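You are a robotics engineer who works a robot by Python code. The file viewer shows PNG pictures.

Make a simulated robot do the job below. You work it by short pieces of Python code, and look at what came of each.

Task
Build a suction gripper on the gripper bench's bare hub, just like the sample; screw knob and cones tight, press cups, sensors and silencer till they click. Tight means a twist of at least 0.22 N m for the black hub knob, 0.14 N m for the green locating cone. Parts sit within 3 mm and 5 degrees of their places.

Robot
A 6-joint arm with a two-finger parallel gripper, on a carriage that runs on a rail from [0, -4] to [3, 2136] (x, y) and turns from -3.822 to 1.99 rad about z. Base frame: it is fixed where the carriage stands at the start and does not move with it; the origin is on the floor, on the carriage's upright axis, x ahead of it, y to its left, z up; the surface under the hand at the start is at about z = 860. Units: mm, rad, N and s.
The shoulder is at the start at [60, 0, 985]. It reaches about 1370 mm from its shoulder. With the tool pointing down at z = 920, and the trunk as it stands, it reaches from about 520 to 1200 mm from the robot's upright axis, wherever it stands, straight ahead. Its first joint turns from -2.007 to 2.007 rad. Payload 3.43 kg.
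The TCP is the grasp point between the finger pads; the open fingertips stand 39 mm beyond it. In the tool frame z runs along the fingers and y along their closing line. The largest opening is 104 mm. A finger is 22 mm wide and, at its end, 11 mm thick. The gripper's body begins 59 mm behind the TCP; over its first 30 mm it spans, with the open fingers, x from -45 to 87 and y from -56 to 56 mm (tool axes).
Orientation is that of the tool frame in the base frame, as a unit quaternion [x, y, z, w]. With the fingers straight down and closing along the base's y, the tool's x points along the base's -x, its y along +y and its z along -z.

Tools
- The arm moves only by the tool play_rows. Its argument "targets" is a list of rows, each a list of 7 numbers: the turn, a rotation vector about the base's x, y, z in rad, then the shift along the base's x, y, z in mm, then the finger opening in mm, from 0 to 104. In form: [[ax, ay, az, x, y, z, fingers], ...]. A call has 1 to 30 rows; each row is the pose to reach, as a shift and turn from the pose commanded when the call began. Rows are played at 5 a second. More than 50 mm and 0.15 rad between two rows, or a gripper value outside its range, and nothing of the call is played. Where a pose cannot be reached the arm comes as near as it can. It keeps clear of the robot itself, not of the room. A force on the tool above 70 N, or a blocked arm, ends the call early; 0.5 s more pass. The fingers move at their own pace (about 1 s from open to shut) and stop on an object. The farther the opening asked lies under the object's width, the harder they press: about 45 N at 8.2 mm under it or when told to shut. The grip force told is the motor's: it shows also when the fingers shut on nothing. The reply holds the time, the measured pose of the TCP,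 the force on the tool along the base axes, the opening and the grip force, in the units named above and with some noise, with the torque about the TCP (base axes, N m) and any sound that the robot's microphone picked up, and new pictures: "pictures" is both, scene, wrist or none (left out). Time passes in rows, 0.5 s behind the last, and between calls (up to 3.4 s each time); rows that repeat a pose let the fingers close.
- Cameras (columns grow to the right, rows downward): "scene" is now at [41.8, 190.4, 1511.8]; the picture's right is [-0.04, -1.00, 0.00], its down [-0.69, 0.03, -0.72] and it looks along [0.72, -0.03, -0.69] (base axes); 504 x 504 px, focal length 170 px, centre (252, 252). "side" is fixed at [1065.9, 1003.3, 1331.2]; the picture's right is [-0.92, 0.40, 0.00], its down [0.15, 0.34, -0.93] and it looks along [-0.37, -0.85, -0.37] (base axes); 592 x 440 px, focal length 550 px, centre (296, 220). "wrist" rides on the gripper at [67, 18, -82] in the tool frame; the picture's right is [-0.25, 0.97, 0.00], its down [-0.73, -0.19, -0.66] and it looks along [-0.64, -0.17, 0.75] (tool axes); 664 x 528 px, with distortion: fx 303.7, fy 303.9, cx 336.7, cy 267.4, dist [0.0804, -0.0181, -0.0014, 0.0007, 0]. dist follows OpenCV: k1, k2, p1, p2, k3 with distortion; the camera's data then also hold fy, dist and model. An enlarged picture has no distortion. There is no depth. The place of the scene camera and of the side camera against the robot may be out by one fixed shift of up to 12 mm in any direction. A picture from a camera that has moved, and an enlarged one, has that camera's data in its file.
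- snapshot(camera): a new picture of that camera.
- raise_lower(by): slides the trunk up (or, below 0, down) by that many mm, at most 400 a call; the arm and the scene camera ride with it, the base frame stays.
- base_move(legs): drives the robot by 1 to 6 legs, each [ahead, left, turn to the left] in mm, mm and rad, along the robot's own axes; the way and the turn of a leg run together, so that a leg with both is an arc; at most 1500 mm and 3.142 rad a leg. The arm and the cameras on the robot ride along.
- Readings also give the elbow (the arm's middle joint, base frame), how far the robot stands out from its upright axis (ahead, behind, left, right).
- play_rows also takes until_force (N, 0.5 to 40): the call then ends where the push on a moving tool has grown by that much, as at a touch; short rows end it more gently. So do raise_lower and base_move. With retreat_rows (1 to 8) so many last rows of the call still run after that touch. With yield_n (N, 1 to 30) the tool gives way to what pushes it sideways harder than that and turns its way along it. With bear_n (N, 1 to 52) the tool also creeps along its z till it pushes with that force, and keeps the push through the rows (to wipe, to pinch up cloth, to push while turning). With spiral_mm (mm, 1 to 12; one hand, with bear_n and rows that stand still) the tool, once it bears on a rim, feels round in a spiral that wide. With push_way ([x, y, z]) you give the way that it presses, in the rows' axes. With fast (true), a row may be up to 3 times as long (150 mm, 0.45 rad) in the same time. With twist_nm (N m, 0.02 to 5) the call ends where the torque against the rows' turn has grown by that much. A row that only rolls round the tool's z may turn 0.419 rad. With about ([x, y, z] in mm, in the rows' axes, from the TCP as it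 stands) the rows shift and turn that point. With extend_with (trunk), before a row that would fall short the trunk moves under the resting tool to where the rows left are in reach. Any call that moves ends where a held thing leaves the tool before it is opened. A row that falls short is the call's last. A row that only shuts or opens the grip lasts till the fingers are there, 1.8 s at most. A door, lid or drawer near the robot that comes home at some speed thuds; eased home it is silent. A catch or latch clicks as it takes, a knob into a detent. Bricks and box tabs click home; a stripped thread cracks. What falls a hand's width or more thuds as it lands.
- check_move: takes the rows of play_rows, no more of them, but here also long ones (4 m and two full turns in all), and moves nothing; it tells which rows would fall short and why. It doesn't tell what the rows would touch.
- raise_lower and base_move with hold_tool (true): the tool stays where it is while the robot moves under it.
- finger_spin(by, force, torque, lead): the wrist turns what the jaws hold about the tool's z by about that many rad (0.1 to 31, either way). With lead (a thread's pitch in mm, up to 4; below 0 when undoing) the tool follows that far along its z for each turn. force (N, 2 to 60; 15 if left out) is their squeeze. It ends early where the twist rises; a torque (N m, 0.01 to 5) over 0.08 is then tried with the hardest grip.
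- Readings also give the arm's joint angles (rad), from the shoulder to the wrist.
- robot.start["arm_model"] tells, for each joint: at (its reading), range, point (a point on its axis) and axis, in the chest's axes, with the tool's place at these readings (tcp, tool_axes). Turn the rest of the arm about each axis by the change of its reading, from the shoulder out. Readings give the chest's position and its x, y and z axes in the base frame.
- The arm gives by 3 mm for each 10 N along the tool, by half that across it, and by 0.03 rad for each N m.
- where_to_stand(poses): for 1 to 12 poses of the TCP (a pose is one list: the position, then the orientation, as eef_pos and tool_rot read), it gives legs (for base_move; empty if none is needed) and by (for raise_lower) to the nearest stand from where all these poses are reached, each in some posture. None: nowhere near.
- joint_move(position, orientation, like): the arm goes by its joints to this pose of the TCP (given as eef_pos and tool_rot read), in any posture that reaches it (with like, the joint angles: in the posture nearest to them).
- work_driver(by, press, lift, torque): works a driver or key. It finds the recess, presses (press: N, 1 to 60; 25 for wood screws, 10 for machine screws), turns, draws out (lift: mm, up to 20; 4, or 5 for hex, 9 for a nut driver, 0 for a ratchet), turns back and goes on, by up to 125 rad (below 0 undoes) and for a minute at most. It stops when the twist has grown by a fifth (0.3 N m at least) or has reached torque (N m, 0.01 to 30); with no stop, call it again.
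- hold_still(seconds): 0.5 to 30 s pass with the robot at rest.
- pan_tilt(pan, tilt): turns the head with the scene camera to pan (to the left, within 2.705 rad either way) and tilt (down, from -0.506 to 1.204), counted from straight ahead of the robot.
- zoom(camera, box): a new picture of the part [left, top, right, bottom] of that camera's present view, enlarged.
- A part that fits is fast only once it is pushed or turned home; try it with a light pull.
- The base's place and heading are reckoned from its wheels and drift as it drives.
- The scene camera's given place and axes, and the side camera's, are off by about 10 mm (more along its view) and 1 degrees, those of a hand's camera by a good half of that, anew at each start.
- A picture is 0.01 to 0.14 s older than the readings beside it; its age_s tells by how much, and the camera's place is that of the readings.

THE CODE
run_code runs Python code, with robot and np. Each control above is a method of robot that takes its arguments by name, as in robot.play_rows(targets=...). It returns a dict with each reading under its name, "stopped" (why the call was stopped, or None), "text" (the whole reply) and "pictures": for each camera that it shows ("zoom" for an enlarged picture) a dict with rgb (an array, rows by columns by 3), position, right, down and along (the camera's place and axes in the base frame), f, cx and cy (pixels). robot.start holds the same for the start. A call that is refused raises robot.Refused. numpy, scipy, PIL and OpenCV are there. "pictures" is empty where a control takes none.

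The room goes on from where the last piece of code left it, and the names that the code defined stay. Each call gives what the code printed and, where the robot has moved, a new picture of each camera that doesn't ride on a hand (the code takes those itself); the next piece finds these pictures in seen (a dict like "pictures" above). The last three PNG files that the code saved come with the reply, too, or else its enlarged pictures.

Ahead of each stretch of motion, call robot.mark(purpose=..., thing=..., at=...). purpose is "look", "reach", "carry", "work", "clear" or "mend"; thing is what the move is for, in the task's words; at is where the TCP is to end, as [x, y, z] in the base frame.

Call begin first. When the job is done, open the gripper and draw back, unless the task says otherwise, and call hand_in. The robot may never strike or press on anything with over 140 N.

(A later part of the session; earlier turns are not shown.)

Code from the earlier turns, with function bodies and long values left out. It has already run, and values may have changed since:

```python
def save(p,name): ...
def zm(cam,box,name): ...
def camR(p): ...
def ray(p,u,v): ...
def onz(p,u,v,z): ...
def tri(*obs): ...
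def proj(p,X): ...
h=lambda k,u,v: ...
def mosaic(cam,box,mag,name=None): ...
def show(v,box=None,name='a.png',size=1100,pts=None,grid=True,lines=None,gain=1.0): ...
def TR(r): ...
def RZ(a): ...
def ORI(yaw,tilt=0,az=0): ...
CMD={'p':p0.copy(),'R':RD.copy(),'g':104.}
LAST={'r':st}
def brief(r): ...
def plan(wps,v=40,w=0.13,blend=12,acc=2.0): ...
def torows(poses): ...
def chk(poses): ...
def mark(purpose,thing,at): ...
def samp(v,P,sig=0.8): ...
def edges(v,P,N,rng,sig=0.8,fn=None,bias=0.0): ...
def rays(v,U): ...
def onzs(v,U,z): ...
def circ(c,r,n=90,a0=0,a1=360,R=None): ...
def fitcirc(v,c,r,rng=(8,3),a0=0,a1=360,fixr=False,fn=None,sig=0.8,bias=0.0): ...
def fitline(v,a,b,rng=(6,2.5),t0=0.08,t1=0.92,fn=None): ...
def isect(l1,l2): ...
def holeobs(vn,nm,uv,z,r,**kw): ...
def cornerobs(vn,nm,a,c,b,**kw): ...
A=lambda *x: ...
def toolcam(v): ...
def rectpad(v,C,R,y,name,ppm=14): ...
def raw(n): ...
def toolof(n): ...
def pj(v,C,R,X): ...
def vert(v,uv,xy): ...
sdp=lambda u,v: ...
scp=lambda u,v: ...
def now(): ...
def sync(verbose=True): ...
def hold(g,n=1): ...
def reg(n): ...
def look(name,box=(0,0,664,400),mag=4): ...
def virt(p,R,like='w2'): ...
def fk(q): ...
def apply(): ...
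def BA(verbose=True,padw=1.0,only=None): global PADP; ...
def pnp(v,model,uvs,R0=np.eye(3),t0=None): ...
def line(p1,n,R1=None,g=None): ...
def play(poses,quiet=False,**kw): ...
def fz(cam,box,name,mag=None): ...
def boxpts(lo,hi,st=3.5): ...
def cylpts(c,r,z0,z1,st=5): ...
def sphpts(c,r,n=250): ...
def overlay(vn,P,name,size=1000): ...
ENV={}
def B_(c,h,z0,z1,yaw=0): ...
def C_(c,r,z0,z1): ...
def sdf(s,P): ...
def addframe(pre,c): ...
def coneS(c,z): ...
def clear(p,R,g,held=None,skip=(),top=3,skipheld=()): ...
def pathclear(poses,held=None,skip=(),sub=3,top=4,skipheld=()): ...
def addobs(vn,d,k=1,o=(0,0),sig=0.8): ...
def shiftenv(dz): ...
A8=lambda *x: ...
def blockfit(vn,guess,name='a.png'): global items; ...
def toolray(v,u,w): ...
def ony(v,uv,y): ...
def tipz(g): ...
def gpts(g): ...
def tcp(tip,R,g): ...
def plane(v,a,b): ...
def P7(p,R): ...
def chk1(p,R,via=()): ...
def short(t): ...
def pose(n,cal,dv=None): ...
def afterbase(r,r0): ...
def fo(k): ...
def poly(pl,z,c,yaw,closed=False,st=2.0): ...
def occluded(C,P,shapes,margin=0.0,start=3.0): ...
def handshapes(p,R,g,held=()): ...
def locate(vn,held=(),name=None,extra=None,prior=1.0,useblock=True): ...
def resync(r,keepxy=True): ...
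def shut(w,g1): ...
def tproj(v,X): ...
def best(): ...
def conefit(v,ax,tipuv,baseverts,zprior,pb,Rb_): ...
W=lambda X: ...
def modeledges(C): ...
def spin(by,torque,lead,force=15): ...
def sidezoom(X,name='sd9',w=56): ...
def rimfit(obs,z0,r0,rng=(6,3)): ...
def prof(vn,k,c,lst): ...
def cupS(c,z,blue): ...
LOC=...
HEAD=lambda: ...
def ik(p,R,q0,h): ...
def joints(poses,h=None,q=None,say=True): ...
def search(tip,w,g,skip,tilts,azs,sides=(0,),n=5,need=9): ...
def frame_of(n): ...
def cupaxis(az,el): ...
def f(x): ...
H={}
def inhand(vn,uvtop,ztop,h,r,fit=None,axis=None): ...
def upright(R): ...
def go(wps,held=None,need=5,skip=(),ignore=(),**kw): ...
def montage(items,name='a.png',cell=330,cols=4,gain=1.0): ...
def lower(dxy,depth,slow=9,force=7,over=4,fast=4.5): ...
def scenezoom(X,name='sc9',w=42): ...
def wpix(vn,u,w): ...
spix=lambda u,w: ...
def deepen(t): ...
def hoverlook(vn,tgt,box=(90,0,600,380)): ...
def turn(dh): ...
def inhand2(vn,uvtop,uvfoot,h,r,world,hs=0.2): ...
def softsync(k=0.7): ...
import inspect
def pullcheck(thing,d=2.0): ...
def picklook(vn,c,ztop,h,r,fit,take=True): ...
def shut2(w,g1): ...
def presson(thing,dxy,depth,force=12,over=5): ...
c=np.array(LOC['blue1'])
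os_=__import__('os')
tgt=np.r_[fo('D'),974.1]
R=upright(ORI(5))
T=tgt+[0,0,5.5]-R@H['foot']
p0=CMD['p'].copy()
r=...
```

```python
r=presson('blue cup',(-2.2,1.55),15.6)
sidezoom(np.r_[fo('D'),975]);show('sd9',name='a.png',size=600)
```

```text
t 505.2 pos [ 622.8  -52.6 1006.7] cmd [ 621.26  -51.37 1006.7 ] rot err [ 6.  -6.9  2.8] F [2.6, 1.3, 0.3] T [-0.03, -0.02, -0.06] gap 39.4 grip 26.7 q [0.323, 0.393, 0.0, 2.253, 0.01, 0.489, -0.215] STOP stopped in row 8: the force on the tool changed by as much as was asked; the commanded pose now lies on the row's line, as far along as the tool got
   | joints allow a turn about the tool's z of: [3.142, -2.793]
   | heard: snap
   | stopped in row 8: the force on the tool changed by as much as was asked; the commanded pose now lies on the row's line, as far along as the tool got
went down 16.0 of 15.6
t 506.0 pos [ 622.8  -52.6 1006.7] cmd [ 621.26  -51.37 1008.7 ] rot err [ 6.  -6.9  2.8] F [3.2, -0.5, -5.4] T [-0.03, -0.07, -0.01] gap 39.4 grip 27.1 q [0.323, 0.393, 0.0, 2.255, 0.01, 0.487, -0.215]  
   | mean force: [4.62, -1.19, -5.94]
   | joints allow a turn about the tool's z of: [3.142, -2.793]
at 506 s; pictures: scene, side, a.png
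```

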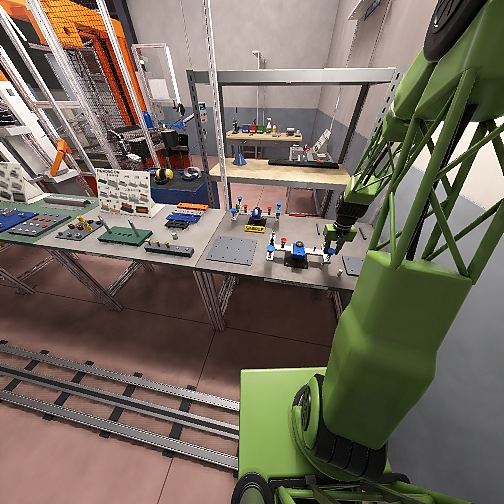

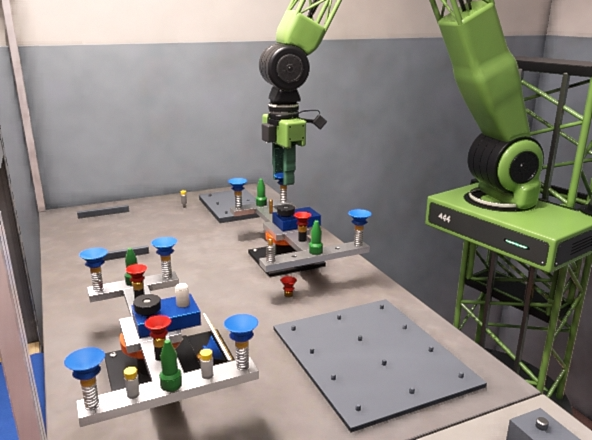

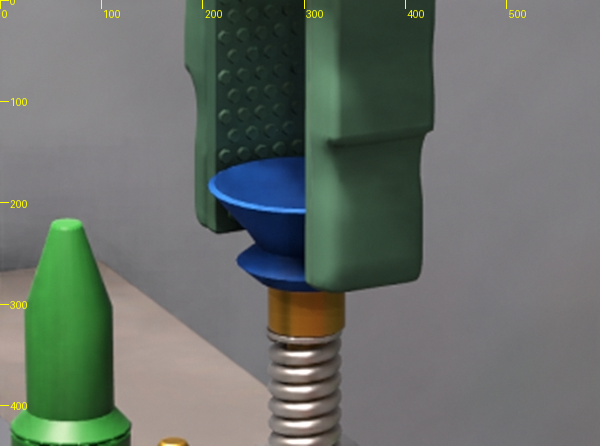

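```python
ENV['cupD']=cupS(fo('D'),964,True)
c=np.array(LOC['spacer2'])
q0=np.array([-0.1,0.8,0,1.6,0,0.7,0.0])
for tilt in (40,44,48,52):
    for az in (-15,-10,-5,0,5,10,15,25):
        R=ORI(az,tilt,az);tip=c+RZ(az)@[5,0,0]+[0,0,13.5];T=tcp(tip,R,15)
        cl=sorted(sum([clear(T-d*R[:,2],R,27,skip=('spacer2',),top=3) for d in (0,15,40)],[]))
        seen_=[];[seen_.append(x) for x in cl if x[2] not in [y[2] for y in seen_]]
        q=q0
        for t in np.linspace(0,1,8): q=ik(T,ORI(az,tilt*t,az),q,HEAD())
        print(tilt,az,seen_[:3],q[[0,4,5,6]])
a=scenezoom(c+[0,0,10]);b=sidezoom(c+[0,0,10])
L=lambda v:[proj(v,circ(c,7.8)),proj(v,circ(c+[0,0,20],7.8))]
show('sc9',name='a.png',size=700,lines=L(a),gain=1.6);show('sd9',name='b.png',size=700,lines=L(b),gain=1.6)
```

```text
40 -15 [(-6.1, 'fing', 'S_block'), (0.3, 'fing', 'S_base'), (7.8, 'fing', 'S_frame')] [-0.2  -1.64  0.41  2.18]
40 -10 [(-4.4, 'fing', 'S_block'), (2.4, 'fing', 'S_base'), (9.3, 'fing', 'S_frame')] [-0.18 -1.77  0.36  2.23]
40 -5 [(-2.7, 'fing', 'S_block'), (3.9, 'fing', 'S_base'), (11.3, 'fing', 'S_frame')] [-0.17 -1.93  0.31  2.31]
40 0 [(-1.0, 'fing', 'S_block'), (4.4, 'fing', 'S_base'), (13.0, 'fing', 'S_frame')] [-0.16 -2.11  0.27  2.41]
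40 5 [(-0.2, 'fing', 'S_block'), (4.4, 'fing', 'S_base'), (13.8, 'fing', 'S_frame')] [-0.14 -2.35  0.23  2.56]
40 10 [(1.7, 'fing', 'S_block'), (4.4, 'fing', 'S_base'), (12.8, 'body', 'S_cupD')] [-0.12 -2.63  0.2   2.76]
40 15 [(3.0, 'fing', 'S_block'), (4.4, 'fing', 'S_base'), (7.3, 'body', 'S_cupD')] [-0.11  0.18 -0.19 -0.14]
40 25 [(-3.3, 'body', 'S_cupD'), (0.4, 'body', 'S_frame'), (4.4, 'fing', 'S_base')] [-0.08  2.63  0.2  -2.76]
44 -15 [(-4.1, 'body', 'S_block'), (1.8, 'fing', 'S_base'), (8.2, 'fing', 'blue4')] [-0.21 -1.82  0.46  2.37]
44 -10 [(-1.3, 'body', 'S_block'), (3.6, 'fing', 'S_base'), (10.2, 'fing', 'blue4')] [-0.19 -1.97  0.42  2.44]
44 -5 [(0.8, 'fing', 'S_block'), (3.9, 'fing', 'S_base'), (12.5, 'fing', 'blue4')] [-0.18 -2.14  0.38  2.52]
44 0 [(2.4, 'fing', 'S_block'), (3.9, 'fing', 'S_base'), (15.0, 'fing', 'blue4')] [-0.16 -2.33  0.35  2.63]
44 5 [(3.8, 'fing', 'S_block'), (3.9, 'fing', 'S_base'), (16.0, 'fing', 'S_frame')] [-0.14 -2.54  0.32  2.75]
44 10 [(3.9, 'fing', 'S_base'), (5.3, 'fing', 'S_block'), (16.3, 'fing', 'sign')] [-0.13 -2.77  0.3   2.9 ]
44 15 [(3.9, 'fing', 'S_base'), (6.9, 'fing', 'S_block'), (8.4, 'body', 'S_frame')] [-0.11 -3.02  0.29  3.06]
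44 25 [(-0.9, 'body', 'S_frame'), (0.5, 'body', 'S_cupD'), (3.9, 'fing', 'S_base')] [-0.07  2.77  0.3  -2.9 ]
48 -15 [(-2.2, 'body', 'S_block'), (3.5, 'fing', 'S_base'), (7.0, 'fing', 'blue4')] [-0.22 -1.96  0.53  2.51]
48 -10 [(1.3, 'body', 'S_block'), (3.5, 'fing', 'S_base'), (9.5, 'fing', 'blue4')] [-0.2  -2.11  0.49  2.58]
48 -5 [(3.5, 'fing', 'S_base'), (4.6, 'fing', 'S_block'), (12.1, 'fing', 'blue4')] [-0.18 -2.28  0.46  2.66]
48 0 [(3.5, 'fing', 'S_base'), (6.5, 'fing', 'S_block'), (15.0, 'fing', 'blue4')] [-0.17 -2.45  0.44  2.76]
48 5 [(3.5, 'fing', 'S_base'), (7.8, 'fing', 'S_block'), (11.8, 'fing', 'table')] [-0.15 -2.64  0.42  2.86]
48 10 [(3.5, 'fing', 'S_base'), (9.2, 'fing', 'S_block'), (11.8, 'fing', 'table')] [-0.13 -2.84  0.41  2.97]
48 15 [(3.5, 'fing', 'S_base'), (8.4, 'body', 'S_frame'), (10.7, 'fing', 'S_block')] [-0.11  0.1  -0.4  -0.06]
48 25 [(-1.1, 'body', 'S_frame'), (3.5, 'fing', 'S_base'), (4.4, 'body', 'S_cupD')] [-0.07  2.84  0.41 -2.97]
52 -15 [(0.5, 'body', 'S_block'), (3.2, 'fing', 'S_base'), (5.7, 'fing', 'blue4')] [-0.22 -2.06  0.61  2.62]
52 -10 [(3.2, 'fing', 'S_base'), (6.1, 'body', 'S_block'), (8.5, 'fing', 'blue4')] [-0.21 -2.21  0.58  2.69]
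52 -5 [(3.2, 'fing', 'S_base'), (8.8, 'fing', 'S_block'), (11.5, 'fing', 'sign')] [-0.19 -2.37  0.55  2.76]
52 0 [(3.2, 'fing', 'S_base'), (10.5, 'fing', 'S_block'), (11.5, 'fing', 'table')] [-0.17 -2.53  0.53  2.84]
52 5 [(3.2, 'fing', 'S_base'), (11.0, 'fing', 'sign'), (11.5, 'fing', 'table')] [-0.15 -2.7   0.52  2.92]
52 10 [(3.2, 'fing', 'S_base'), (8.3, 'wrist', 'stemA'), (9.6, 'fing', 'sign')] [-0.13 -2.88  0.51  3.01]
52 15 [(2.8, 'wrist', 'stemA'), (3.2, 'fing', 'S_base'), (8.4, 'wrist', 'sprA')] [-0.11 -3.05  0.5   3.1 ]
52 25 [(-0.8, 'body', 'S_frame'), (1.8, 'wrist', 'stemA'), (2.1, 'cam', 'frame')] [-0.07  2.88  0.51 -3.01]
at 506 s; pictures: a.png, b.png
```

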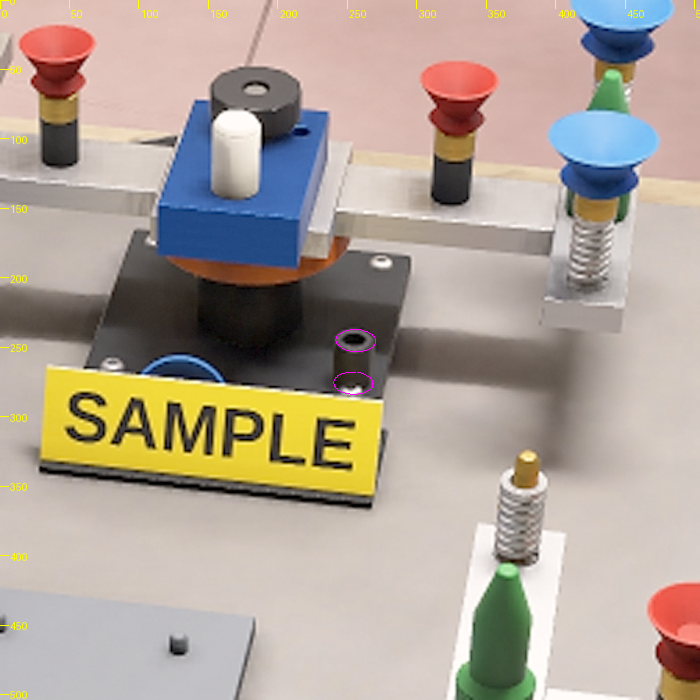

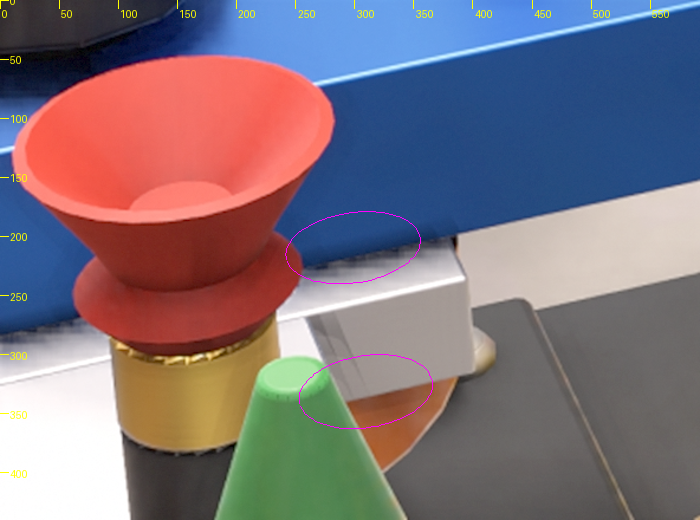

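```python
def uniq(cl,n=3):
    o=[]
    for x in sorted(cl):
        if x[2] not in [y[2] for y in o]:o.append(x)
    return o[:n]
rr=np.r_[fo('RR'),934]
for tilt in (47,):
    for az in range(-180,181,15):
        R=ORI(az,tilt,az);tip=rr+RZ(az)@[5,0,0]+[0,0,13.5];T=tcp(tip,R,15)
        cl=sum([clear(T+[0,0,d],R,26,skip=('stemRR',),top=5) for d in (0,20)],[])
        R2=ORI(az,50,az);T2=tcp(rr+RZ(az)@[6,0,0]+[0,0,40],R2,30)
        print(az,uniq(cl),'| cup',uniq(clear(T2,R2,42,skip=('stemRR',),top=5),2))
```

```text
-180 [(-3.7, 'body', 'cupC'), (4.4, 'fing', 'frame'), (17.5, 'body', 'stemC')] | cup [(4.4, 'fing', 'cupC'), (15.8, 'fing', 'coneR')]
-165 [(4.4, 'fing', 'frame'), (6.9, 'body', 'cupC'), (15.6, 'fing', 'block')] | cup [(10.5, 'fing', 'cupC'), (14.7, 'fing', 'coneR')]
-150 [(4.4, 'fing', 'frame'), (12.7, 'fing', 'block'), (17.1, 'fing', 'coneR')] | cup [(13.7, 'fing', 'coneR'), (17.3, 'fing', 'cupC')]
-135 [(4.4, 'fing', 'frame'), (10.0, 'fing', 'knob'), (12.1, 'fing', 'block')] | cup [(18.4, 'fing', 'coneR'), (19.9, 'fing', 'knob')]
-120 [(4.4, 'fing', 'frame'), (8.1, 'fing', 'knob'), (11.6, 'body', 'stud')] | cup [(22.9, 'fing', 'cupC'), (24.7, 'fing', 'knob')]
-105 [(4.4, 'fing', 'frame'), (11.4, 'body', 'knob'), (11.6, 'body', 'stud')] | cup [(22.9, 'fing', 'cupC'), (29.8, 'fing', 'knob')]
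-90 [(2.4, 'cam', 'cupRL'), (4.4, 'fing', 'frame'), (9.8, 'cam', 'block')] | cup [(1.4, 'cam', 'cupRL'), (21.2, 'cam', 'stemRL')]
-75 [(-0.3, 'cam', 'cupRL'), (4.4, 'fing', 'frame'), (9.1, 'cam', 'stemRL')] | cup [(-1.4, 'cam', 'cupRL'), (18.5, 'cam', 'stemRL')]
-60 [(3.7, 'cam', 'block'), (4.4, 'fing', 'frame'), (8.1, 'fing', 'knob')] | cup [(22.2, 'cam', 'block'), (22.9, 'fing', 'cupD')]
-45 [(1.0, 'cam', 'block'), (4.4, 'fing', 'frame'), (9.8, 'fing', 'knob')] | cup [(18.3, 'fing', 'coneR'), (20.0, 'fing', 'knob')]
-30 [(4.4, 'fing', 'frame'), (12.7, 'fing', 'block'), (17.1, 'fing', 'coneR')] | cup [(13.7, 'fing', 'coneR'), (17.2, 'fing', 'cupD')]
-15 [(4.4, 'fing', 'frame'), (6.7, 'body', 'cupD'), (15.6, 'fing', 'block')] | cup [(10.4, 'fing', 'cupD'), (14.7, 'fing', 'coneR')]
0 [(-3.7, 'body', 'cupD'), (4.4, 'fing', 'frame'), (17.4, 'body', 'stemD')] | cup [(4.4, 'fing', 'cupD'), (15.7, 'fing', 'coneR')]
15 [(-3.7, 'body', 'cupD'), (4.4, 'fing', 'frame'), (10.5, 'body', 'stemD')] | cup [(6.6, 'fing', 'cupD'), (9.5, 'fing', 'coneR')]
30 [(-3.7, 'body', 'cupD'), (4.4, 'fing', 'frame'), (10.1, 'fing', 'coneR')] | cup [(5.7, 'fing', 'coneR'), (12.0, 'fing', 'cupD')]
45 [(-3.7, 'body', 'cupD'), (1.9, 'fing', 'coneR'), (4.4, 'fing', 'frame')] | cup [(2.6, 'fing', 'coneR'), (15.1, 'body', 'cupD')]
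60 [(-3.8, 'fing', 'coneR'), (-3.7, 'body', 'cupD'), (4.4, 'fing', 'frame')] | cup [(8.2, 'fing', 'coneR'), (13.3, 'fing', 'cupD')]
75 [(-3.7, 'body', 'cupD'), (-3.2, 'fing', 'coneR'), (1.2, 'body', 'cupC')] | cup [(7.5, 'fing', 'cupC'), (8.7, 'fing', 'cupD')]
90 [(-3.7, 'body', 'cupC'), (-3.7, 'body', 'cupD'), (1.5, 'body', 'coneR')] | cup [(4.3, 'fing', 'cupC'), (4.3, 'fing', 'cupD')]
105 [(-3.7, 'body', 'cupC'), (-3.3, 'fing', 'coneR'), (1.5, 'body', 'cupD')] | cup [(7.6, 'fing', 'cupD'), (8.8, 'fing', 'cupC')]
120 [(-3.9, 'fing', 'coneR'), (-3.7, 'body', 'cupC'), (4.4, 'fing', 'frame')] | cup [(8.1, 'fing', 'coneR'), (13.4, 'fing', 'cupC')]
135 [(-3.7, 'body', 'cupC'), (2.0, 'fing', 'coneR'), (4.4, 'fing', 'frame')] | cup [(2.5, 'fing', 'coneR'), (15.1, 'body', 'cupC')]
150 [(-3.7, 'body', 'cupC'), (4.4, 'fing', 'frame'), (10.2, 'fing', 'coneR')] | cup [(5.8, 'fing', 'coneR'), (11.9, 'fing', 'cupC')]
165 [(-3.7, 'body', 'cupC'), (4.4, 'fing', 'frame'), (10.5, 'body', 'stemC')] | cup [(6.6, 'fing', 'cupC'), (9.6, 'fing', 'coneR')]
180 [(-3.7, 'body', 'cupC'), (4.4, 'fing', 'frame'), (17.5, 'body', 'stemC')] | cup [(4.4, 'fing', 'cupC'), (15.8, 'fing', 'coneR')]
at 506 s; pictures: none, as the robot has not moved
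```

```python
def bearing(p):
    s=RZ(np.degrees(HEAD()))@[60,0,0];return np.degrees(np.arctan2(p[1]-s[1],p[0]-s[0]))
c=np.array(LOC['spacer2']);Rg=ORI(8,47,8);tip=c+RZ(8)@[5,0,0]+[0,0,14.5];Tg=tcp(tip,Rg,15);print(Tg)
p0=CMD['p'].copy();a=p0+[0,0,42];b=np.array([855,262,1045.])
wps=[(a,None,54,25)]
for t in np.linspace(0,1,7)[1:]:
    p=a+(b-a)*t;az=bearing(p);wps.append((p,ORI(az+(1-t)**2*10,min(50,50*t/0.8),az),54+(28-54)*t))
pre=Tg-45*Rg[:,2]
wps+=[(pre+[-22,-4,50],ORI(12,49,12),28),(pre+[-4,0,8],Rg,28,25),(pre,Rg,28,15)]
g0=CMD['g'];CMD['g']=54
ps=plan(wps);print(len(ps),pathclear(ps,top=8));Q=joints(ps);print(Q.round(2)[:,[0,1,3,4,5,6]]);CMD['g']=g0
print(robot.check_move(targets=torows(ps))['text'])
```

```text
[937.3  291.04 897.26]
18 [(1.7, 'fing', 'S_block', 16), (5.1, 'fing', 'cupD', 1), (15.7, 'fing', 'sign', 17), (22.3, 'fing', 'stemD', 0), (22.6, 'fing', 'S_frame', 17), (24.4, 'fing', 'sprD', 0), (25.4, 'fing', 'blue4', 17), (26.7, 'fing', 'S_base', 17)]
J1 -0.146..0.323 J4max 2.25 J5 -0.02..0.41 J6 -0.39..0.55 J7 -0.24..-0.00 | step J5 0.13 J7 0.08 | end [-0.15  0.73  0.    1.96  0.41 -0.39 -0.24]
[[ 0.32  0.39  2.26  0.01  0.49 -0.22]
 [ 0.32  0.38  2.25  0.    0.51 -0.2 ]
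 [ 0.32  0.36  2.23  0.    0.55 -0.2 ]
 [ 0.3   0.34  2.22  0.01  0.54 -0.19]
 [ 0.24  0.34  2.22  0.01  0.44 -0.14]
 [ 0.19  0.34  2.23  0.01  0.31 -0.11]
 [ 0.14  0.36  2.23  0.01  0.19 -0.09]
 [ 0.1   0.37  2.23  0.03  0.06 -0.09]
 [ 0.06  0.4   2.23 -0.02 -0.07 -0.02]
 [ 0.02  0.42  2.22 -0.   -0.19 -0.02]
 [-0.02  0.46  2.2  -0.   -0.3  -0.01]
 [-0.05  0.49  2.17  0.   -0.38 -0.01]
 [-0.08  0.52  2.11  0.   -0.36 -0.  ]
 [-0.11  0.56  2.06  0.06 -0.35 -0.04]
 [-0.13  0.62  2.03  0.2  -0.37 -0.12]
 [-0.14  0.66  2.01  0.3  -0.39 -0.18]
 [-0.14  0.7   1.98  0.38 -0.39 -0.23]
 [-0.15  0.72  1.97  0.41 -0.39 -0.24]
 [-0.15  0.73  1.96  0.41 -0.39 -0.24]]
would fall short: row 8, 9 (row 8: the arm can't take that pose from this posture; short by 22.0 mm and 0.07 rad; another posture of the arm reaches the last pose; with extend_with the robot looks for a place from which the rows are in reach)
at 506 s; pictures: scene, side
```

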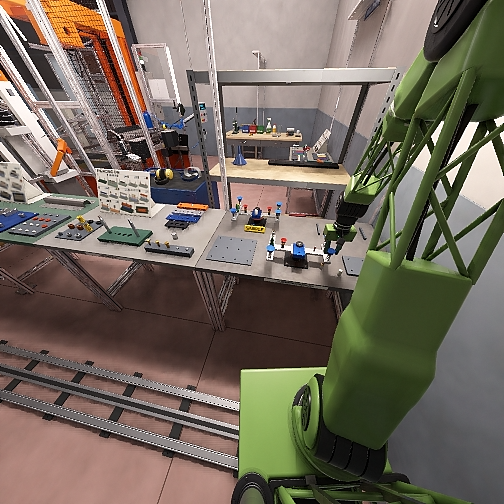

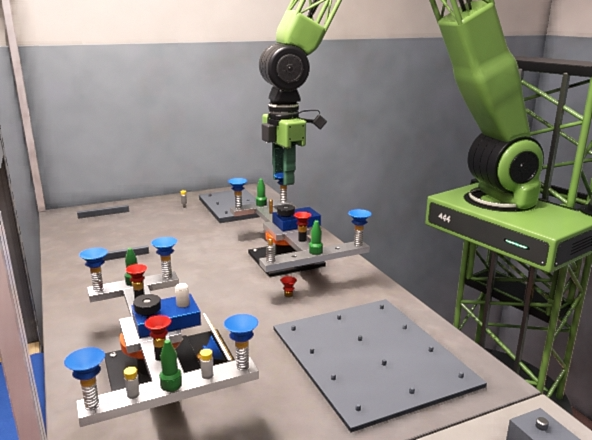

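```python
Rg=ORI(2,48,2);tip=c+RZ(2)@[5,0,0]+[0,0,14.5];Tg=tcp(tip,Rg,15);print(Tg)
pre=Tg-40*Rg[:,2];pre2=Tg-110*Rg[:,2]
wps=[(a,None,54,25),([665,10,1050],ORI(-12,15,-65),48),([720,100,1048],ORI(-22,32,-45),40),([775,195,1045],ORI(-14,44,-22),32),(pre2+[-22,-12,45],ORI(-3,48,-3),28),(pre2,Rg,28,30),(pre,Rg,28,22)]
g0=CMD['g'];CMD['g']=54
ps=plan(wps);print(len(ps),pathclear(ps,top=8));Q=joints(ps);print(Q.round(2)[:,[0,1,3,4,5,6]]);CMD['g']=g0
print(robot.check_move(targets=torows(ps+[(Tg,Rg,28)]))['text'])
```

```text
[936.95 292.12 896.99]
20 [(5.1, 'fing', 'cupD', 1), (6.2, 'fing', 'S_block', 18), (16.3, 'fing', 'sign', 18), (19.1, 'fing', 'S_frame', 19), (20.8, 'fing', 'S_base', 19), (21.5, 'fing', 'blue4', 19), (22.3, 'fing', 'stemD', 0), (24.4, 'fing', 'sprD', 0)]
J1 -0.210..0.323 J4max 2.25 J5 -2.51..0.01 J6 0.44..0.57 J7 -0.21..2.79 | step J5 0.23 J7 0.34 | end [-0.17  0.74  0.    1.95 -2.51  0.44  2.79]
[[ 0.32  0.39  2.26  0.01  0.49 -0.22]
 [ 0.32  0.38  2.25  0.    0.51 -0.2 ]
 [ 0.32  0.36  2.23 -0.    0.55 -0.2 ]
 [ 0.29  0.34  2.22 -0.05  0.57 -0.1 ]
 [ 0.23  0.34  2.21 -0.2   0.54  0.18]
 [ 0.17  0.35  2.2  -0.36  0.53  0.49]
 [ 0.1   0.37  2.19 -0.54  0.53  0.79]
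 [ 0.03  0.38  2.18 -0.74  0.5   1.1 ]
 [-0.03  0.4   2.18 -0.98  0.51  1.44]
 [-0.09  0.42  2.17 -1.18  0.53  1.7 ]
 [-0.13  0.44  2.16 -1.39  0.51  1.91]
 [-0.17  0.47  2.15 -1.62  0.5   2.13]
 [-0.19  0.5   2.13 -1.82  0.49  2.29]
 [-0.2   0.53  2.11 -2.01  0.46  2.44]
 [-0.21  0.57  2.08 -2.2   0.44  2.58]
 [-0.2   0.61  2.06 -2.36  0.44  2.7 ]
 [-0.2   0.65  2.04 -2.46  0.44  2.76]
 [-0.19  0.68  2.02 -2.49  0.44  2.78]
 [-0.18  0.71  1.99 -2.5   0.44  2.79]
 [-0.17  0.74  1.96 -2.51  0.44  2.79]
 [-0.17  0.74  1.95 -2.51  0.44  2.79]]
every row is in reach
at 506 s; pictures: scene, side
```

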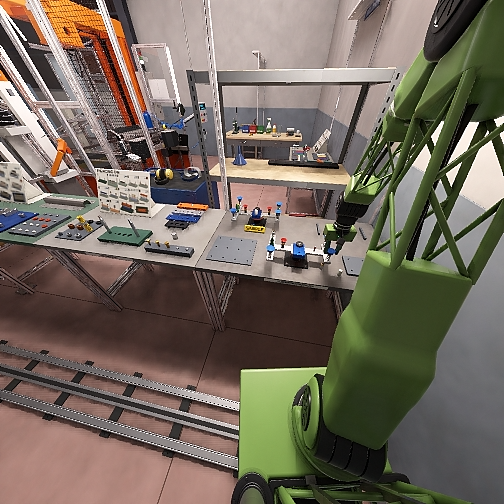

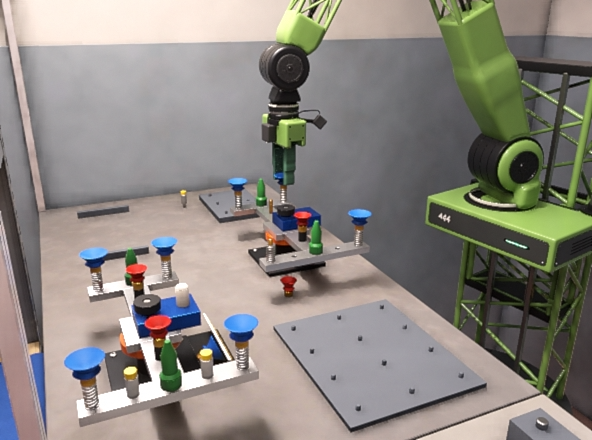

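```python
mark('clear','blue cup',CMD['p']+[0,0,40]);play(hold(54))
mark('reach','spacer',Tg)
pre=Tg-80*Rg[:,2]
wps=[(a,None,54,25),([665,10,1050],ORI(-12,15,-65),48,33),([720,100,1048],ORI(-22,32,-45),40,33),([775,195,1045],ORI(-14,44,-22),32,33),(pre2+[-22,-12,45],ORI(-3,48,-3),28,33),(pre2,Rg,28,28),(pre,Rg,28,20)]
r=go(wps,need=4)
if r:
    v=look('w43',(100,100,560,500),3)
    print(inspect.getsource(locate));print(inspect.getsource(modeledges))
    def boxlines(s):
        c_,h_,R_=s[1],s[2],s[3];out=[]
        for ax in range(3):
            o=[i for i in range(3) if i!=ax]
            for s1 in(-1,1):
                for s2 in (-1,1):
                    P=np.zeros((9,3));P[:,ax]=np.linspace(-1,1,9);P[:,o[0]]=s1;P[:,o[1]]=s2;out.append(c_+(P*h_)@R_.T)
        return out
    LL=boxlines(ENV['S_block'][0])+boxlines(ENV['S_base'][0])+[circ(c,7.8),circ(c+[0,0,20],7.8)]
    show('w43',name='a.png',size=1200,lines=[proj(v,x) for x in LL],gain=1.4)
```

```text
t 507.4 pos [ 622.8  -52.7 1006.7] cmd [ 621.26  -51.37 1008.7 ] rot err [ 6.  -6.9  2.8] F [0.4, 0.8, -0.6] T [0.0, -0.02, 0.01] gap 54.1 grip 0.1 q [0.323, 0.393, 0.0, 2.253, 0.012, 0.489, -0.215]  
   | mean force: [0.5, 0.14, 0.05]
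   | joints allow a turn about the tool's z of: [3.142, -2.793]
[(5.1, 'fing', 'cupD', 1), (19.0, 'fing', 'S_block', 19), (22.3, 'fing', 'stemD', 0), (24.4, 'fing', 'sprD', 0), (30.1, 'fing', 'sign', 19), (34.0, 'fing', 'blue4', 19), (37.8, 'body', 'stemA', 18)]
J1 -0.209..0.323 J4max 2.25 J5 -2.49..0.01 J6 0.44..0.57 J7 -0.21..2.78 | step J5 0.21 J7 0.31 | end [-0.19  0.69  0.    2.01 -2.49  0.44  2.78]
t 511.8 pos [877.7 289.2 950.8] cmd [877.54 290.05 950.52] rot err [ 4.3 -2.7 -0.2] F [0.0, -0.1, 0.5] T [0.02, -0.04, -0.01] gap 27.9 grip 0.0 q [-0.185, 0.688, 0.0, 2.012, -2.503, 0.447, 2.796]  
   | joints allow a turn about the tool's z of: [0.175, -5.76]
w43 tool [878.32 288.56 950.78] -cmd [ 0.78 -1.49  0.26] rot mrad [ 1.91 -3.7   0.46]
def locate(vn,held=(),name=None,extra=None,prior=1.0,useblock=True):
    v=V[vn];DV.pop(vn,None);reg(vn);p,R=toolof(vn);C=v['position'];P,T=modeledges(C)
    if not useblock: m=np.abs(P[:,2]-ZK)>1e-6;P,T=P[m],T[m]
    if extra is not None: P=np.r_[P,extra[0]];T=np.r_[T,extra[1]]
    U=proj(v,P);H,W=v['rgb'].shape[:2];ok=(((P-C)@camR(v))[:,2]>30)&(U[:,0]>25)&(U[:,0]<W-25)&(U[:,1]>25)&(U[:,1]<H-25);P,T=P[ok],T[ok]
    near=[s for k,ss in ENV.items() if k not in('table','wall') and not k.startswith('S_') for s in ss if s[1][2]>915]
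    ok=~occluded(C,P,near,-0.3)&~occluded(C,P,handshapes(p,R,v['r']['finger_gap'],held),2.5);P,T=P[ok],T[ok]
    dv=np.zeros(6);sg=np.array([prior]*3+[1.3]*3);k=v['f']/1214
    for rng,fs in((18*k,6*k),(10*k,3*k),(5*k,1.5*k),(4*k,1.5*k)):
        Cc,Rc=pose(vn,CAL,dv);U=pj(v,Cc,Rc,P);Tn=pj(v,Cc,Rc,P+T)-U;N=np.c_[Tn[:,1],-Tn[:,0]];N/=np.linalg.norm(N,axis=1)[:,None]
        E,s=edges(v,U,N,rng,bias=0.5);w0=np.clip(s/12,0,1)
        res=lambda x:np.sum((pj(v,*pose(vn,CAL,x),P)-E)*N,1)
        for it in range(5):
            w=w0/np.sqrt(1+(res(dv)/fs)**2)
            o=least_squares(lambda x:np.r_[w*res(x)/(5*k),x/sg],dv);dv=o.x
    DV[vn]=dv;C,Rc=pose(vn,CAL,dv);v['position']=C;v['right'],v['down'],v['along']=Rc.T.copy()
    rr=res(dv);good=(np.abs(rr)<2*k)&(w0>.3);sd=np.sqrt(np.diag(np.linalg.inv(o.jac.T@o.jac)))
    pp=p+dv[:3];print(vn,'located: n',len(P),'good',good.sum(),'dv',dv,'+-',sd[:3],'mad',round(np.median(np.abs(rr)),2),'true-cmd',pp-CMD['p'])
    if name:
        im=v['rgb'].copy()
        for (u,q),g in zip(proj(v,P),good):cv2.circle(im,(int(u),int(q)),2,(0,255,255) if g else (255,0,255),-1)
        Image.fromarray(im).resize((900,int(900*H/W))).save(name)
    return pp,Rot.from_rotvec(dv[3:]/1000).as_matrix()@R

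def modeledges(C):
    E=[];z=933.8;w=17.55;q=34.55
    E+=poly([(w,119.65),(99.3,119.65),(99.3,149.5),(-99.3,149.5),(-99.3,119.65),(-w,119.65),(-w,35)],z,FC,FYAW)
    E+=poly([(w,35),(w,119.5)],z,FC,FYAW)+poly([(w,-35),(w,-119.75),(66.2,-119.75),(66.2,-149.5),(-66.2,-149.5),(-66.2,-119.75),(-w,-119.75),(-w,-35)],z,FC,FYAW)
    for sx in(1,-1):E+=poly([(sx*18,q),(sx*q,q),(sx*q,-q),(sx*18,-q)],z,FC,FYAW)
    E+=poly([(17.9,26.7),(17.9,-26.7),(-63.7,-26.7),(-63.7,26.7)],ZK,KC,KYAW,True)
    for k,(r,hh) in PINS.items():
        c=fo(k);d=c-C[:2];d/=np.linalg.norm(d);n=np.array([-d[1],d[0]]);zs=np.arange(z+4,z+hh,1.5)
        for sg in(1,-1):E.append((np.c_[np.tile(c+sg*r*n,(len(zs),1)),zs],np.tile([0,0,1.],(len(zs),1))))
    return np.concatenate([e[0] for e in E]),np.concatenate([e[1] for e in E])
at 512 s; pictures: scene, side, a.png
```

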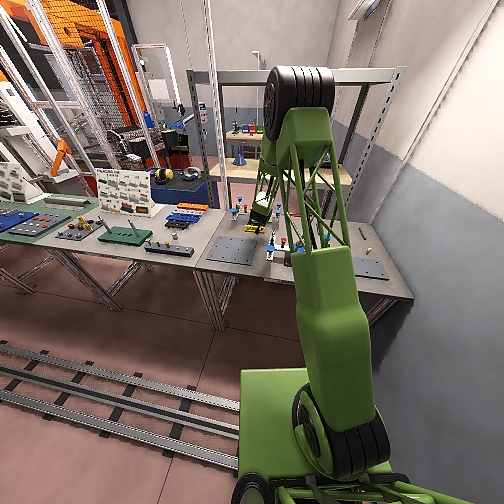

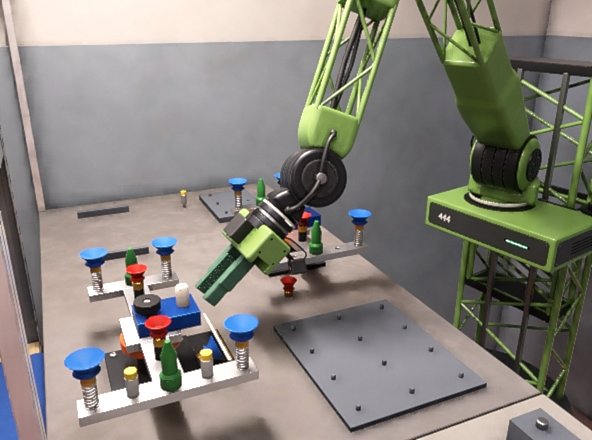

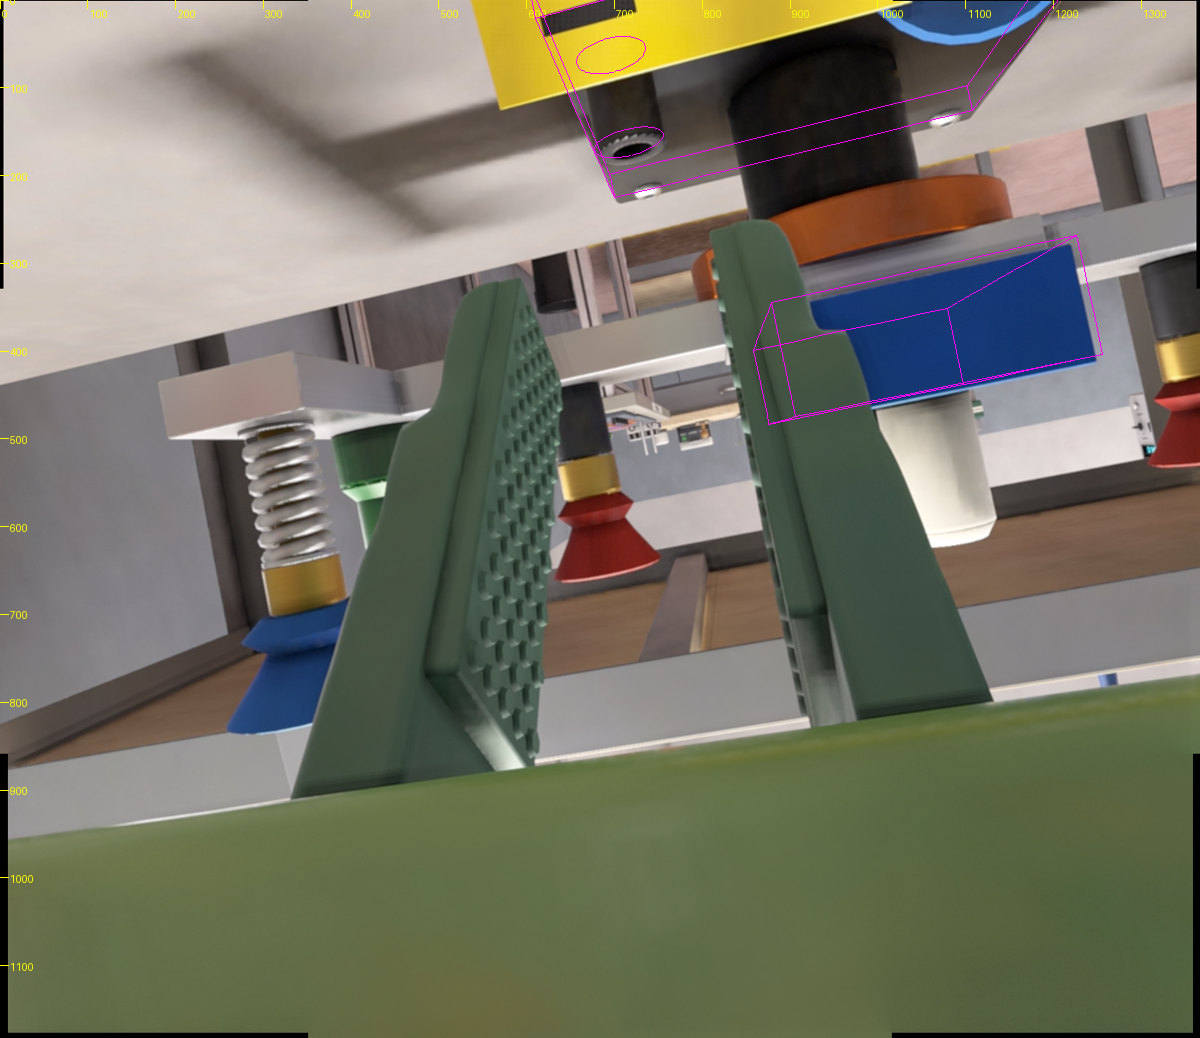

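```python
look('w43b',(300,0,664,250),4)
T=Tg+[-0.3,0.8,0]
ps=plan([(T+[0,0,0]-15*Rg[:,2],Rg,28,12),(T,Rg,28,6)],acc=1.0);print(pathclear(ps,skip=('spacer2',)))
r=play(ps,until_force=5)
v=look('w44',(200,60,480,400),4)
LL=[circ(c,7.8),circ(c+[0,0,20],7.8)]
show('w44',name='a.png',size=900,lines=[proj(v,x) for x in LL],gain=1.6)
```

```text
w43b tool [878.32 288.56 950.78] -cmd [ 0.78 -1.49  0.26] rot mrad [ 1.91 -3.7   0.46]
[(4.4, 'fing', 'S_base', 8), (6.3, 'fing', 'S_block', 2), (12.7, 'body', 'S_block', 8), (12.7, 'fing', 'table', 8)]
t 515.4 pos [936.4 292.4 896.3] cmd [936.65 292.92 896.99] rot err [ 4.3 -2.7 -0.2] F [-0.6, 0.1, -0.2] T [0.01, 0.02, 0.03] gap 27.9 grip 0.0 q [-0.159, 0.796, 0.0, 1.895, -2.539, 0.435, 2.808]  
   | joints allow a turn about the tool's z of: [0.175, -5.76]
w44 tool [936.23 290.33 896.35] -cmd [-0.42 -2.6  -0.64] rot mrad [ 1.27 -4.22  1.18]
at 515 s; pictures: scene, side, a.png
```

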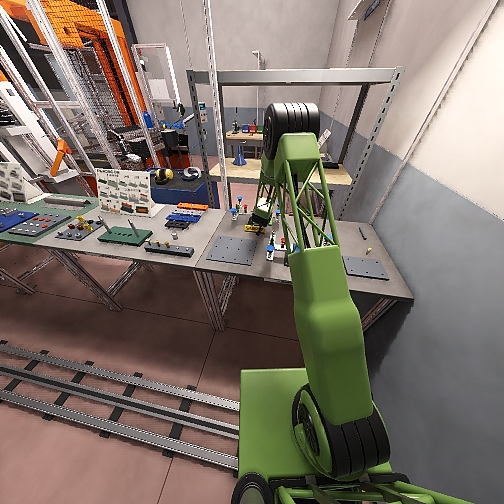

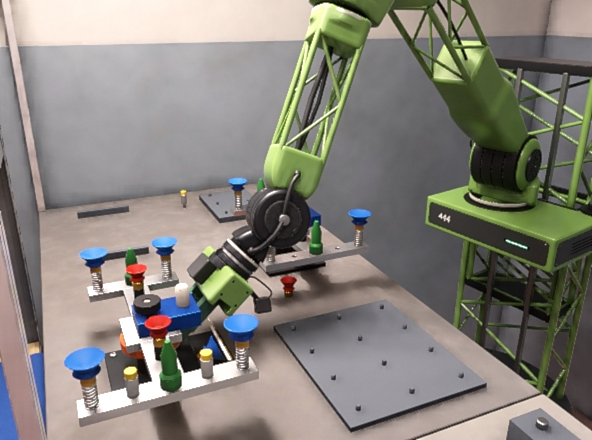

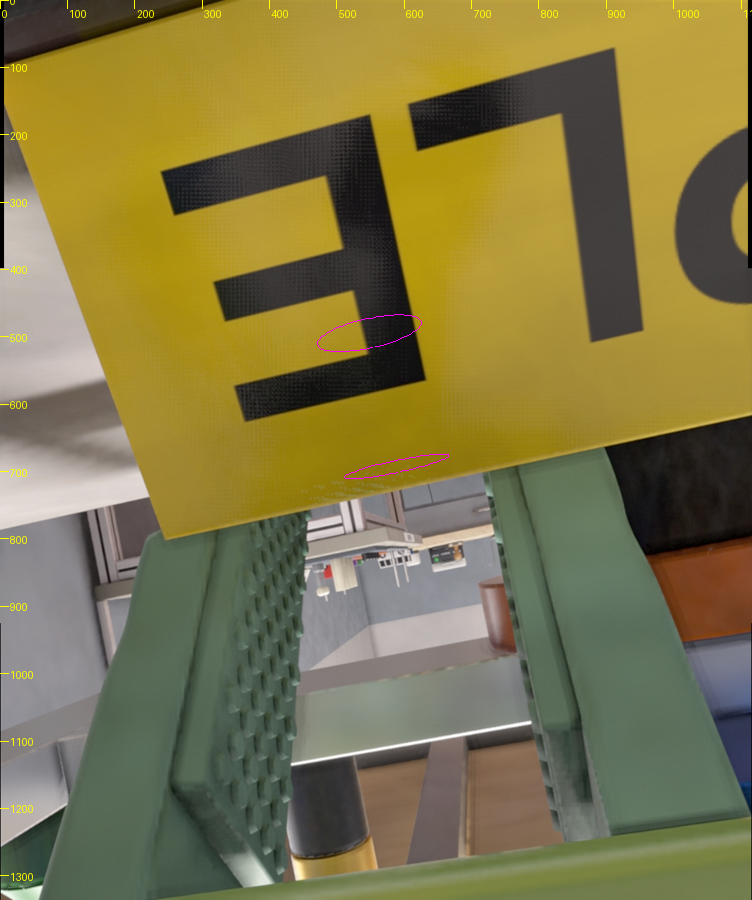

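```python
r=shut(15.5,5)
pb,Rb=best();print('spacer foot in tool',(c-pb)@Rb)
scenezoom(c+[0,0,10]);show('sc9',name='a.png',size=600,gain=1.5)
```

```text
t 516.8 pos [936.4 292.4 896.4] cmd [936.65 292.92 896.99] rot err [ 4.3 -2.7 -0.2] F [0.6, 0.6, 0.7] T [0.0, 0.02, -0.02] gap 14.8 grip 40.1 q [-0.159, 0.796, 0.0, 1.895, -2.539, 0.435, 2.808]  
   | mean force: [0.04, 0.19, -0.1]
   | joints allow a turn about the tool's z of: [0.175, -5.76]
spacer foot in tool [13.55  0.16 27.3 ]
at 517 s; pictures: scene, side, a.png
```

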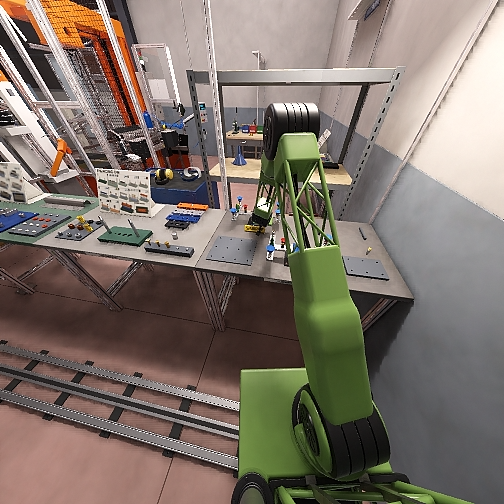

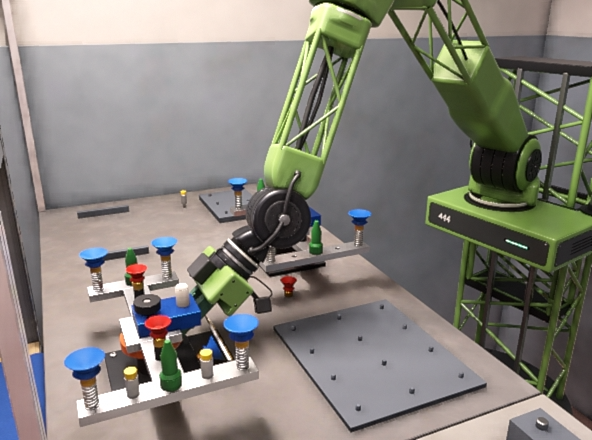

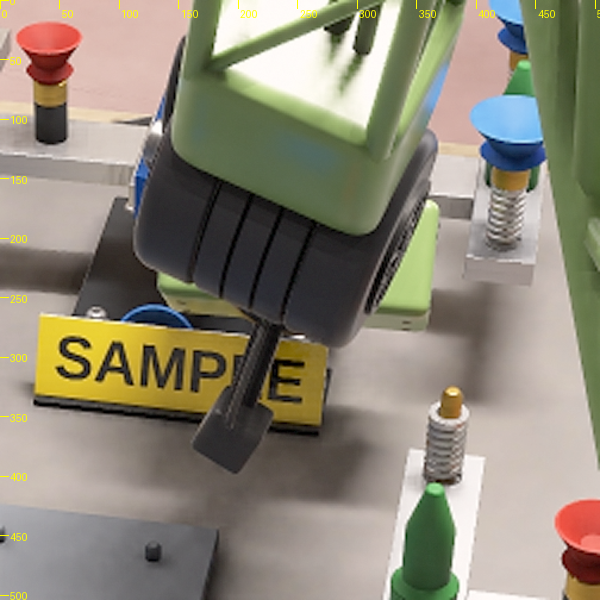

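```python
ax=Rb.T@[0,0,1.];ft=(c-pb)@Rb;ft[1]=0
H.update(foot=ft,ax=ax,h=20,r=7.8,top=ft+20*ax,rf=7.8);H['pts']=cylpts((0,0),7.8,0,20,3.5)@frame_of(ax).T+ft
ENV.pop('spacer2');p0=CMD['p'].copy();z=CMD['R'][:,2]
tgt=np.r_[fo('RR'),963.9];R=upright(ORI(-27,48,-27));T=tgt+[0,0,5]-R@H['foot']
mark('carry','spacer',T)
r=go([(p0+[0,-0.5,2.5],None,None,6),(p0+[0,-2,1.5]-20*z,None,None,14),(p0+[0,-4,0]-110*z,None,None,28),([810,240,1040],ORI(-8,48,-8),None,35),([725,100,1048],ORI(-22,48,-22),None),(T+[4,14,42],R,None,35),(T+[0,0,20],R,None,20),(T,R,None,12)],held=H['pts'],need=3.5,ignore=('S_base',))
if r: e=hoverlook('w45',tgt,box=(90,0,600,420))
```

```text
[(0.6, 'held', 'S_base', 0), (5.6, 'fing', 'S_block', 1), (5.7, 'held', 'stemRR', 18), (7.9, 'fing', 'S_base', 0), (8.9, 'held', 'table', 0), (10.0, 'held', 'sign', 3), (11.7, 'fing', 'stemRR', 18)]
J1 -0.194..0.058 J4max 2.51 J5 -2.54..-2.12 J6 0.43..0.70 J7 2.57..2.99 | step J5 0.13 J7 0.09 | end [ 0.06  0.45  0.    2.51 -2.41  0.7   2.99]
t 521.0 pos [666.5   6.9 996.3] cmd [665.88   8.88 997.21] rot err [ 4.  -3.9  0.9] F [0.3, -0.3, -0.8] T [-0.04, -0.01, -0.02] gap 14.8 grip 40.4 q [0.065, 0.452, 0.0, 2.515, -2.424, 0.703, 2.995]  
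   | joints allow a turn about the tool's z of: [0.0, -5.934]
w45 tool [666.24   5.02 997.02] -cmd [ 0.35 -3.86 -0.19] rot mrad [ 1.42 -0.94  1.19]
w45 located: n 188 good 175 dv [-0.11  1.77  0.18 -0.45  0.75 -0.05] +- [0.21 0.08 0.15] mad 0.68 true-cmd [ 0.24 -2.09 -0.  ]
foot err [ 0.25 -2.05  4.99]
wrist px per mm x,y,z: u [6.7 8.9 2.3] v [ 1.3 -3.7 11. ]
side px per mm x,y,z: u [-7.1  2.8 -0.1] v [ 1.   2.3 -7.3]
scene px per mm x,y,z: u [-0.7 -7.6  1.9] v [-4.8 -0.9 -5.6]
at 521 s; pictures: scene, side, a.png
```

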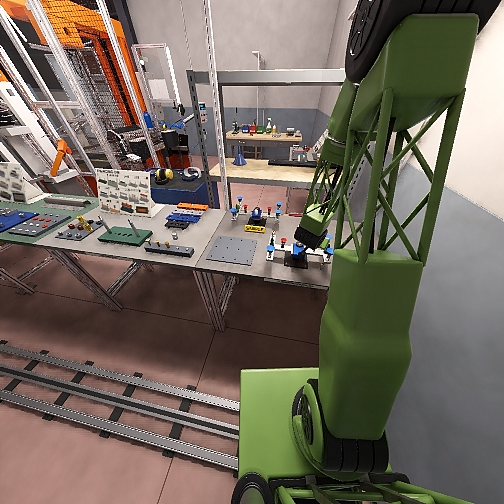

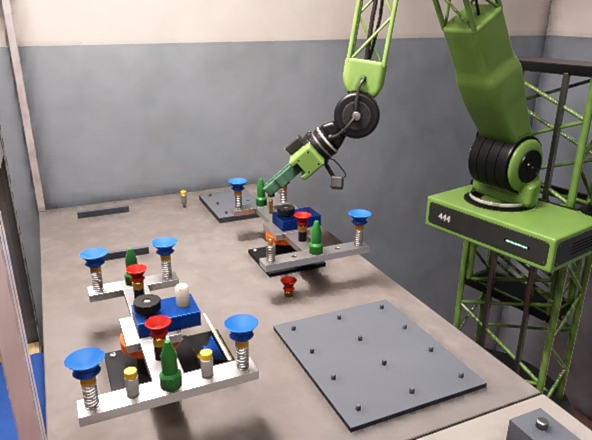

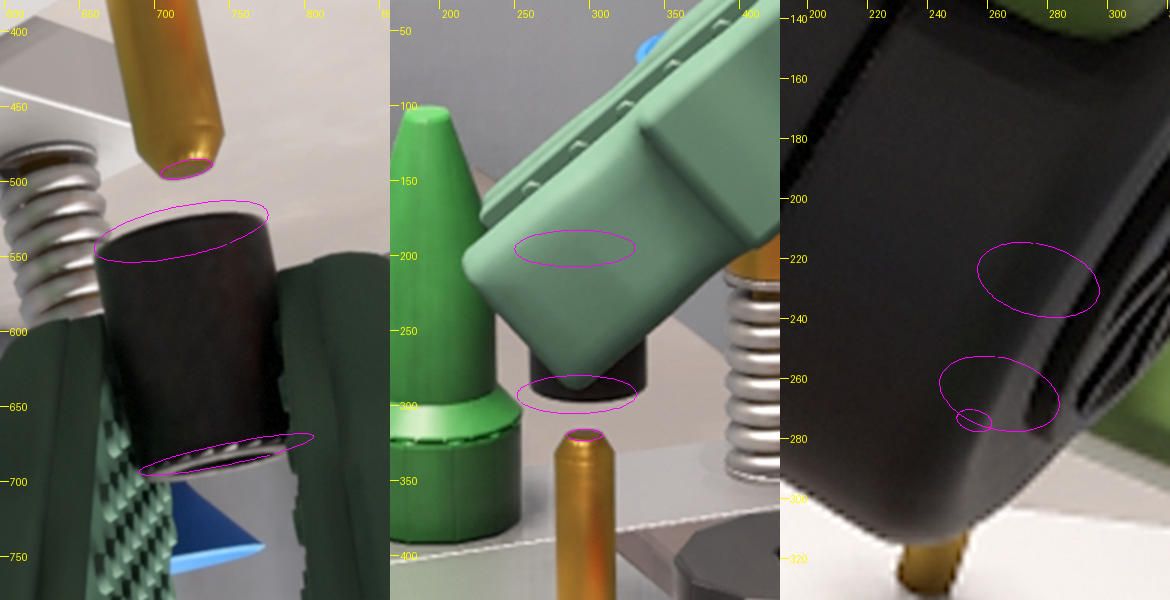

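```python
p,R=H['pose'];d=R.T@[-1.4,0.72,1.2]
for k in('foot','top','pts'):H[k]=H[k]+d
ftc=CMD['p']+CMD['R']@H['foot']+[1.15,1.3,0]
for da in (0,-4,-8,-12,5):
    R1=RZ(da)@CMD['R'];ps=[(ftc+[0,0,-dz]-R1@H['foot'],R1,5) for dz in(0,10,20,30,37,41)]
    print(da,uniq(clear(*ps[-2][:2],26,skip=('stemRR',),top=8),4));joints(ps);print(robot.check_move(targets=torows(ps))['text'])
```

```text
0 [(2.8, 'fing', 'frame'), (10.9, 'fing', 'block'), (18.6, 'fing', 'coneR'), (18.9, 'body', 'cupD')]
J1 0.055..0.065 J4max 2.53 J5 -2.48..-2.41 J6 0.70..0.78 J7 2.98..3.09 | step J5 0.02 J7 0.03 | end [ 0.06  0.54  0.    2.53 -2.48  0.78  3.09]
would fall short: row 4, 5, 6 (row 4: joint 6 at its end (1 is at the shoulder); short by 12.0 mm and 0.017 rad; another posture of the arm reaches the last pose; with extend_with the robot looks for a place from which the rows are in reach)
-4 [(2.8, 'fing', 'frame'), (10.3, 'fing', 'block'), (16.2, 'body', 'knob'), (18.4, 'fing', 'coneR')]
J1 0.036..0.065 J4max 2.52 J5 -2.42..-2.30 J6 0.70..0.78 J7 2.95..3.07 | step J5 0.13 J7 0.04 | end [ 0.04  0.54  0.    2.52 -2.38  0.78  3.07]
would fall short: row 4, 5, 6 (row 4: joint 6 at its end (1 is at the shoulder); short by 8.0 mm and 0.017 rad; another posture of the arm reaches the last pose; with extend_with the robot looks for a place from which the rows are in reach)
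-8 [(2.8, 'fing', 'frame'), (9.9, 'fing', 'block'), (12.4, 'body', 'knob'), (18.4, 'fing', 'coneR')]
J1 0.018..0.065 J4max 2.52 J5 -2.42..-2.19 J6 0.70..0.77 J7 2.92..3.04 | step J5 0.24 J7 0.07 | end [ 0.02  0.54  0.    2.5  -2.28  0.77  3.04]
would fall short: row 6 (row 6: joint 6 at its end (1 is at the shoulder); short by 6.0 mm and 0.017 rad; another posture of the arm reaches the last pose; with extend_with the robot looks for a place from which the rows are in reach)
-12 [(2.8, 'fing', 'frame'), (6.5, 'cam', 'block'), (9.6, 'body', 'knob'), (18.8, 'fing', 'coneR')]
J1 0.002..0.065 J4max 2.52 J5 -2.42..-2.08 J6 0.70..0.77 J7 2.89..3.02 | step J5 0.34 J7 0.10 | end [ 0.    0.54  0.    2.48 -2.17  0.77  3.02]
every row is in reach
5 [(2.8, 'fing', 'frame'), (11.7, 'fing', 'block'), (13.6, 'body', 'cupD'), (19.2, 'fing', 'coneR')]
J1 0.065..0.082 J4max 2.55 J5 -2.61..-2.42 J6 0.70..0.79 J7 3.00..3.10 | step J5 0.12 J7 0.02 | end [ 0.08  0.53  0.    2.55 -2.61  0.79  3.1 ]
would fall short: row 2, 3, 4, 5, 6 (row 2: joint 3, 6 at its end (1 is at the shoulder); short by 10.0 mm and 0.017 rad; another posture of the arm reaches the last pose; with extend_with the robot looks for a place from which the rows are in reach)
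at 521 s; pictures: scene, side
```

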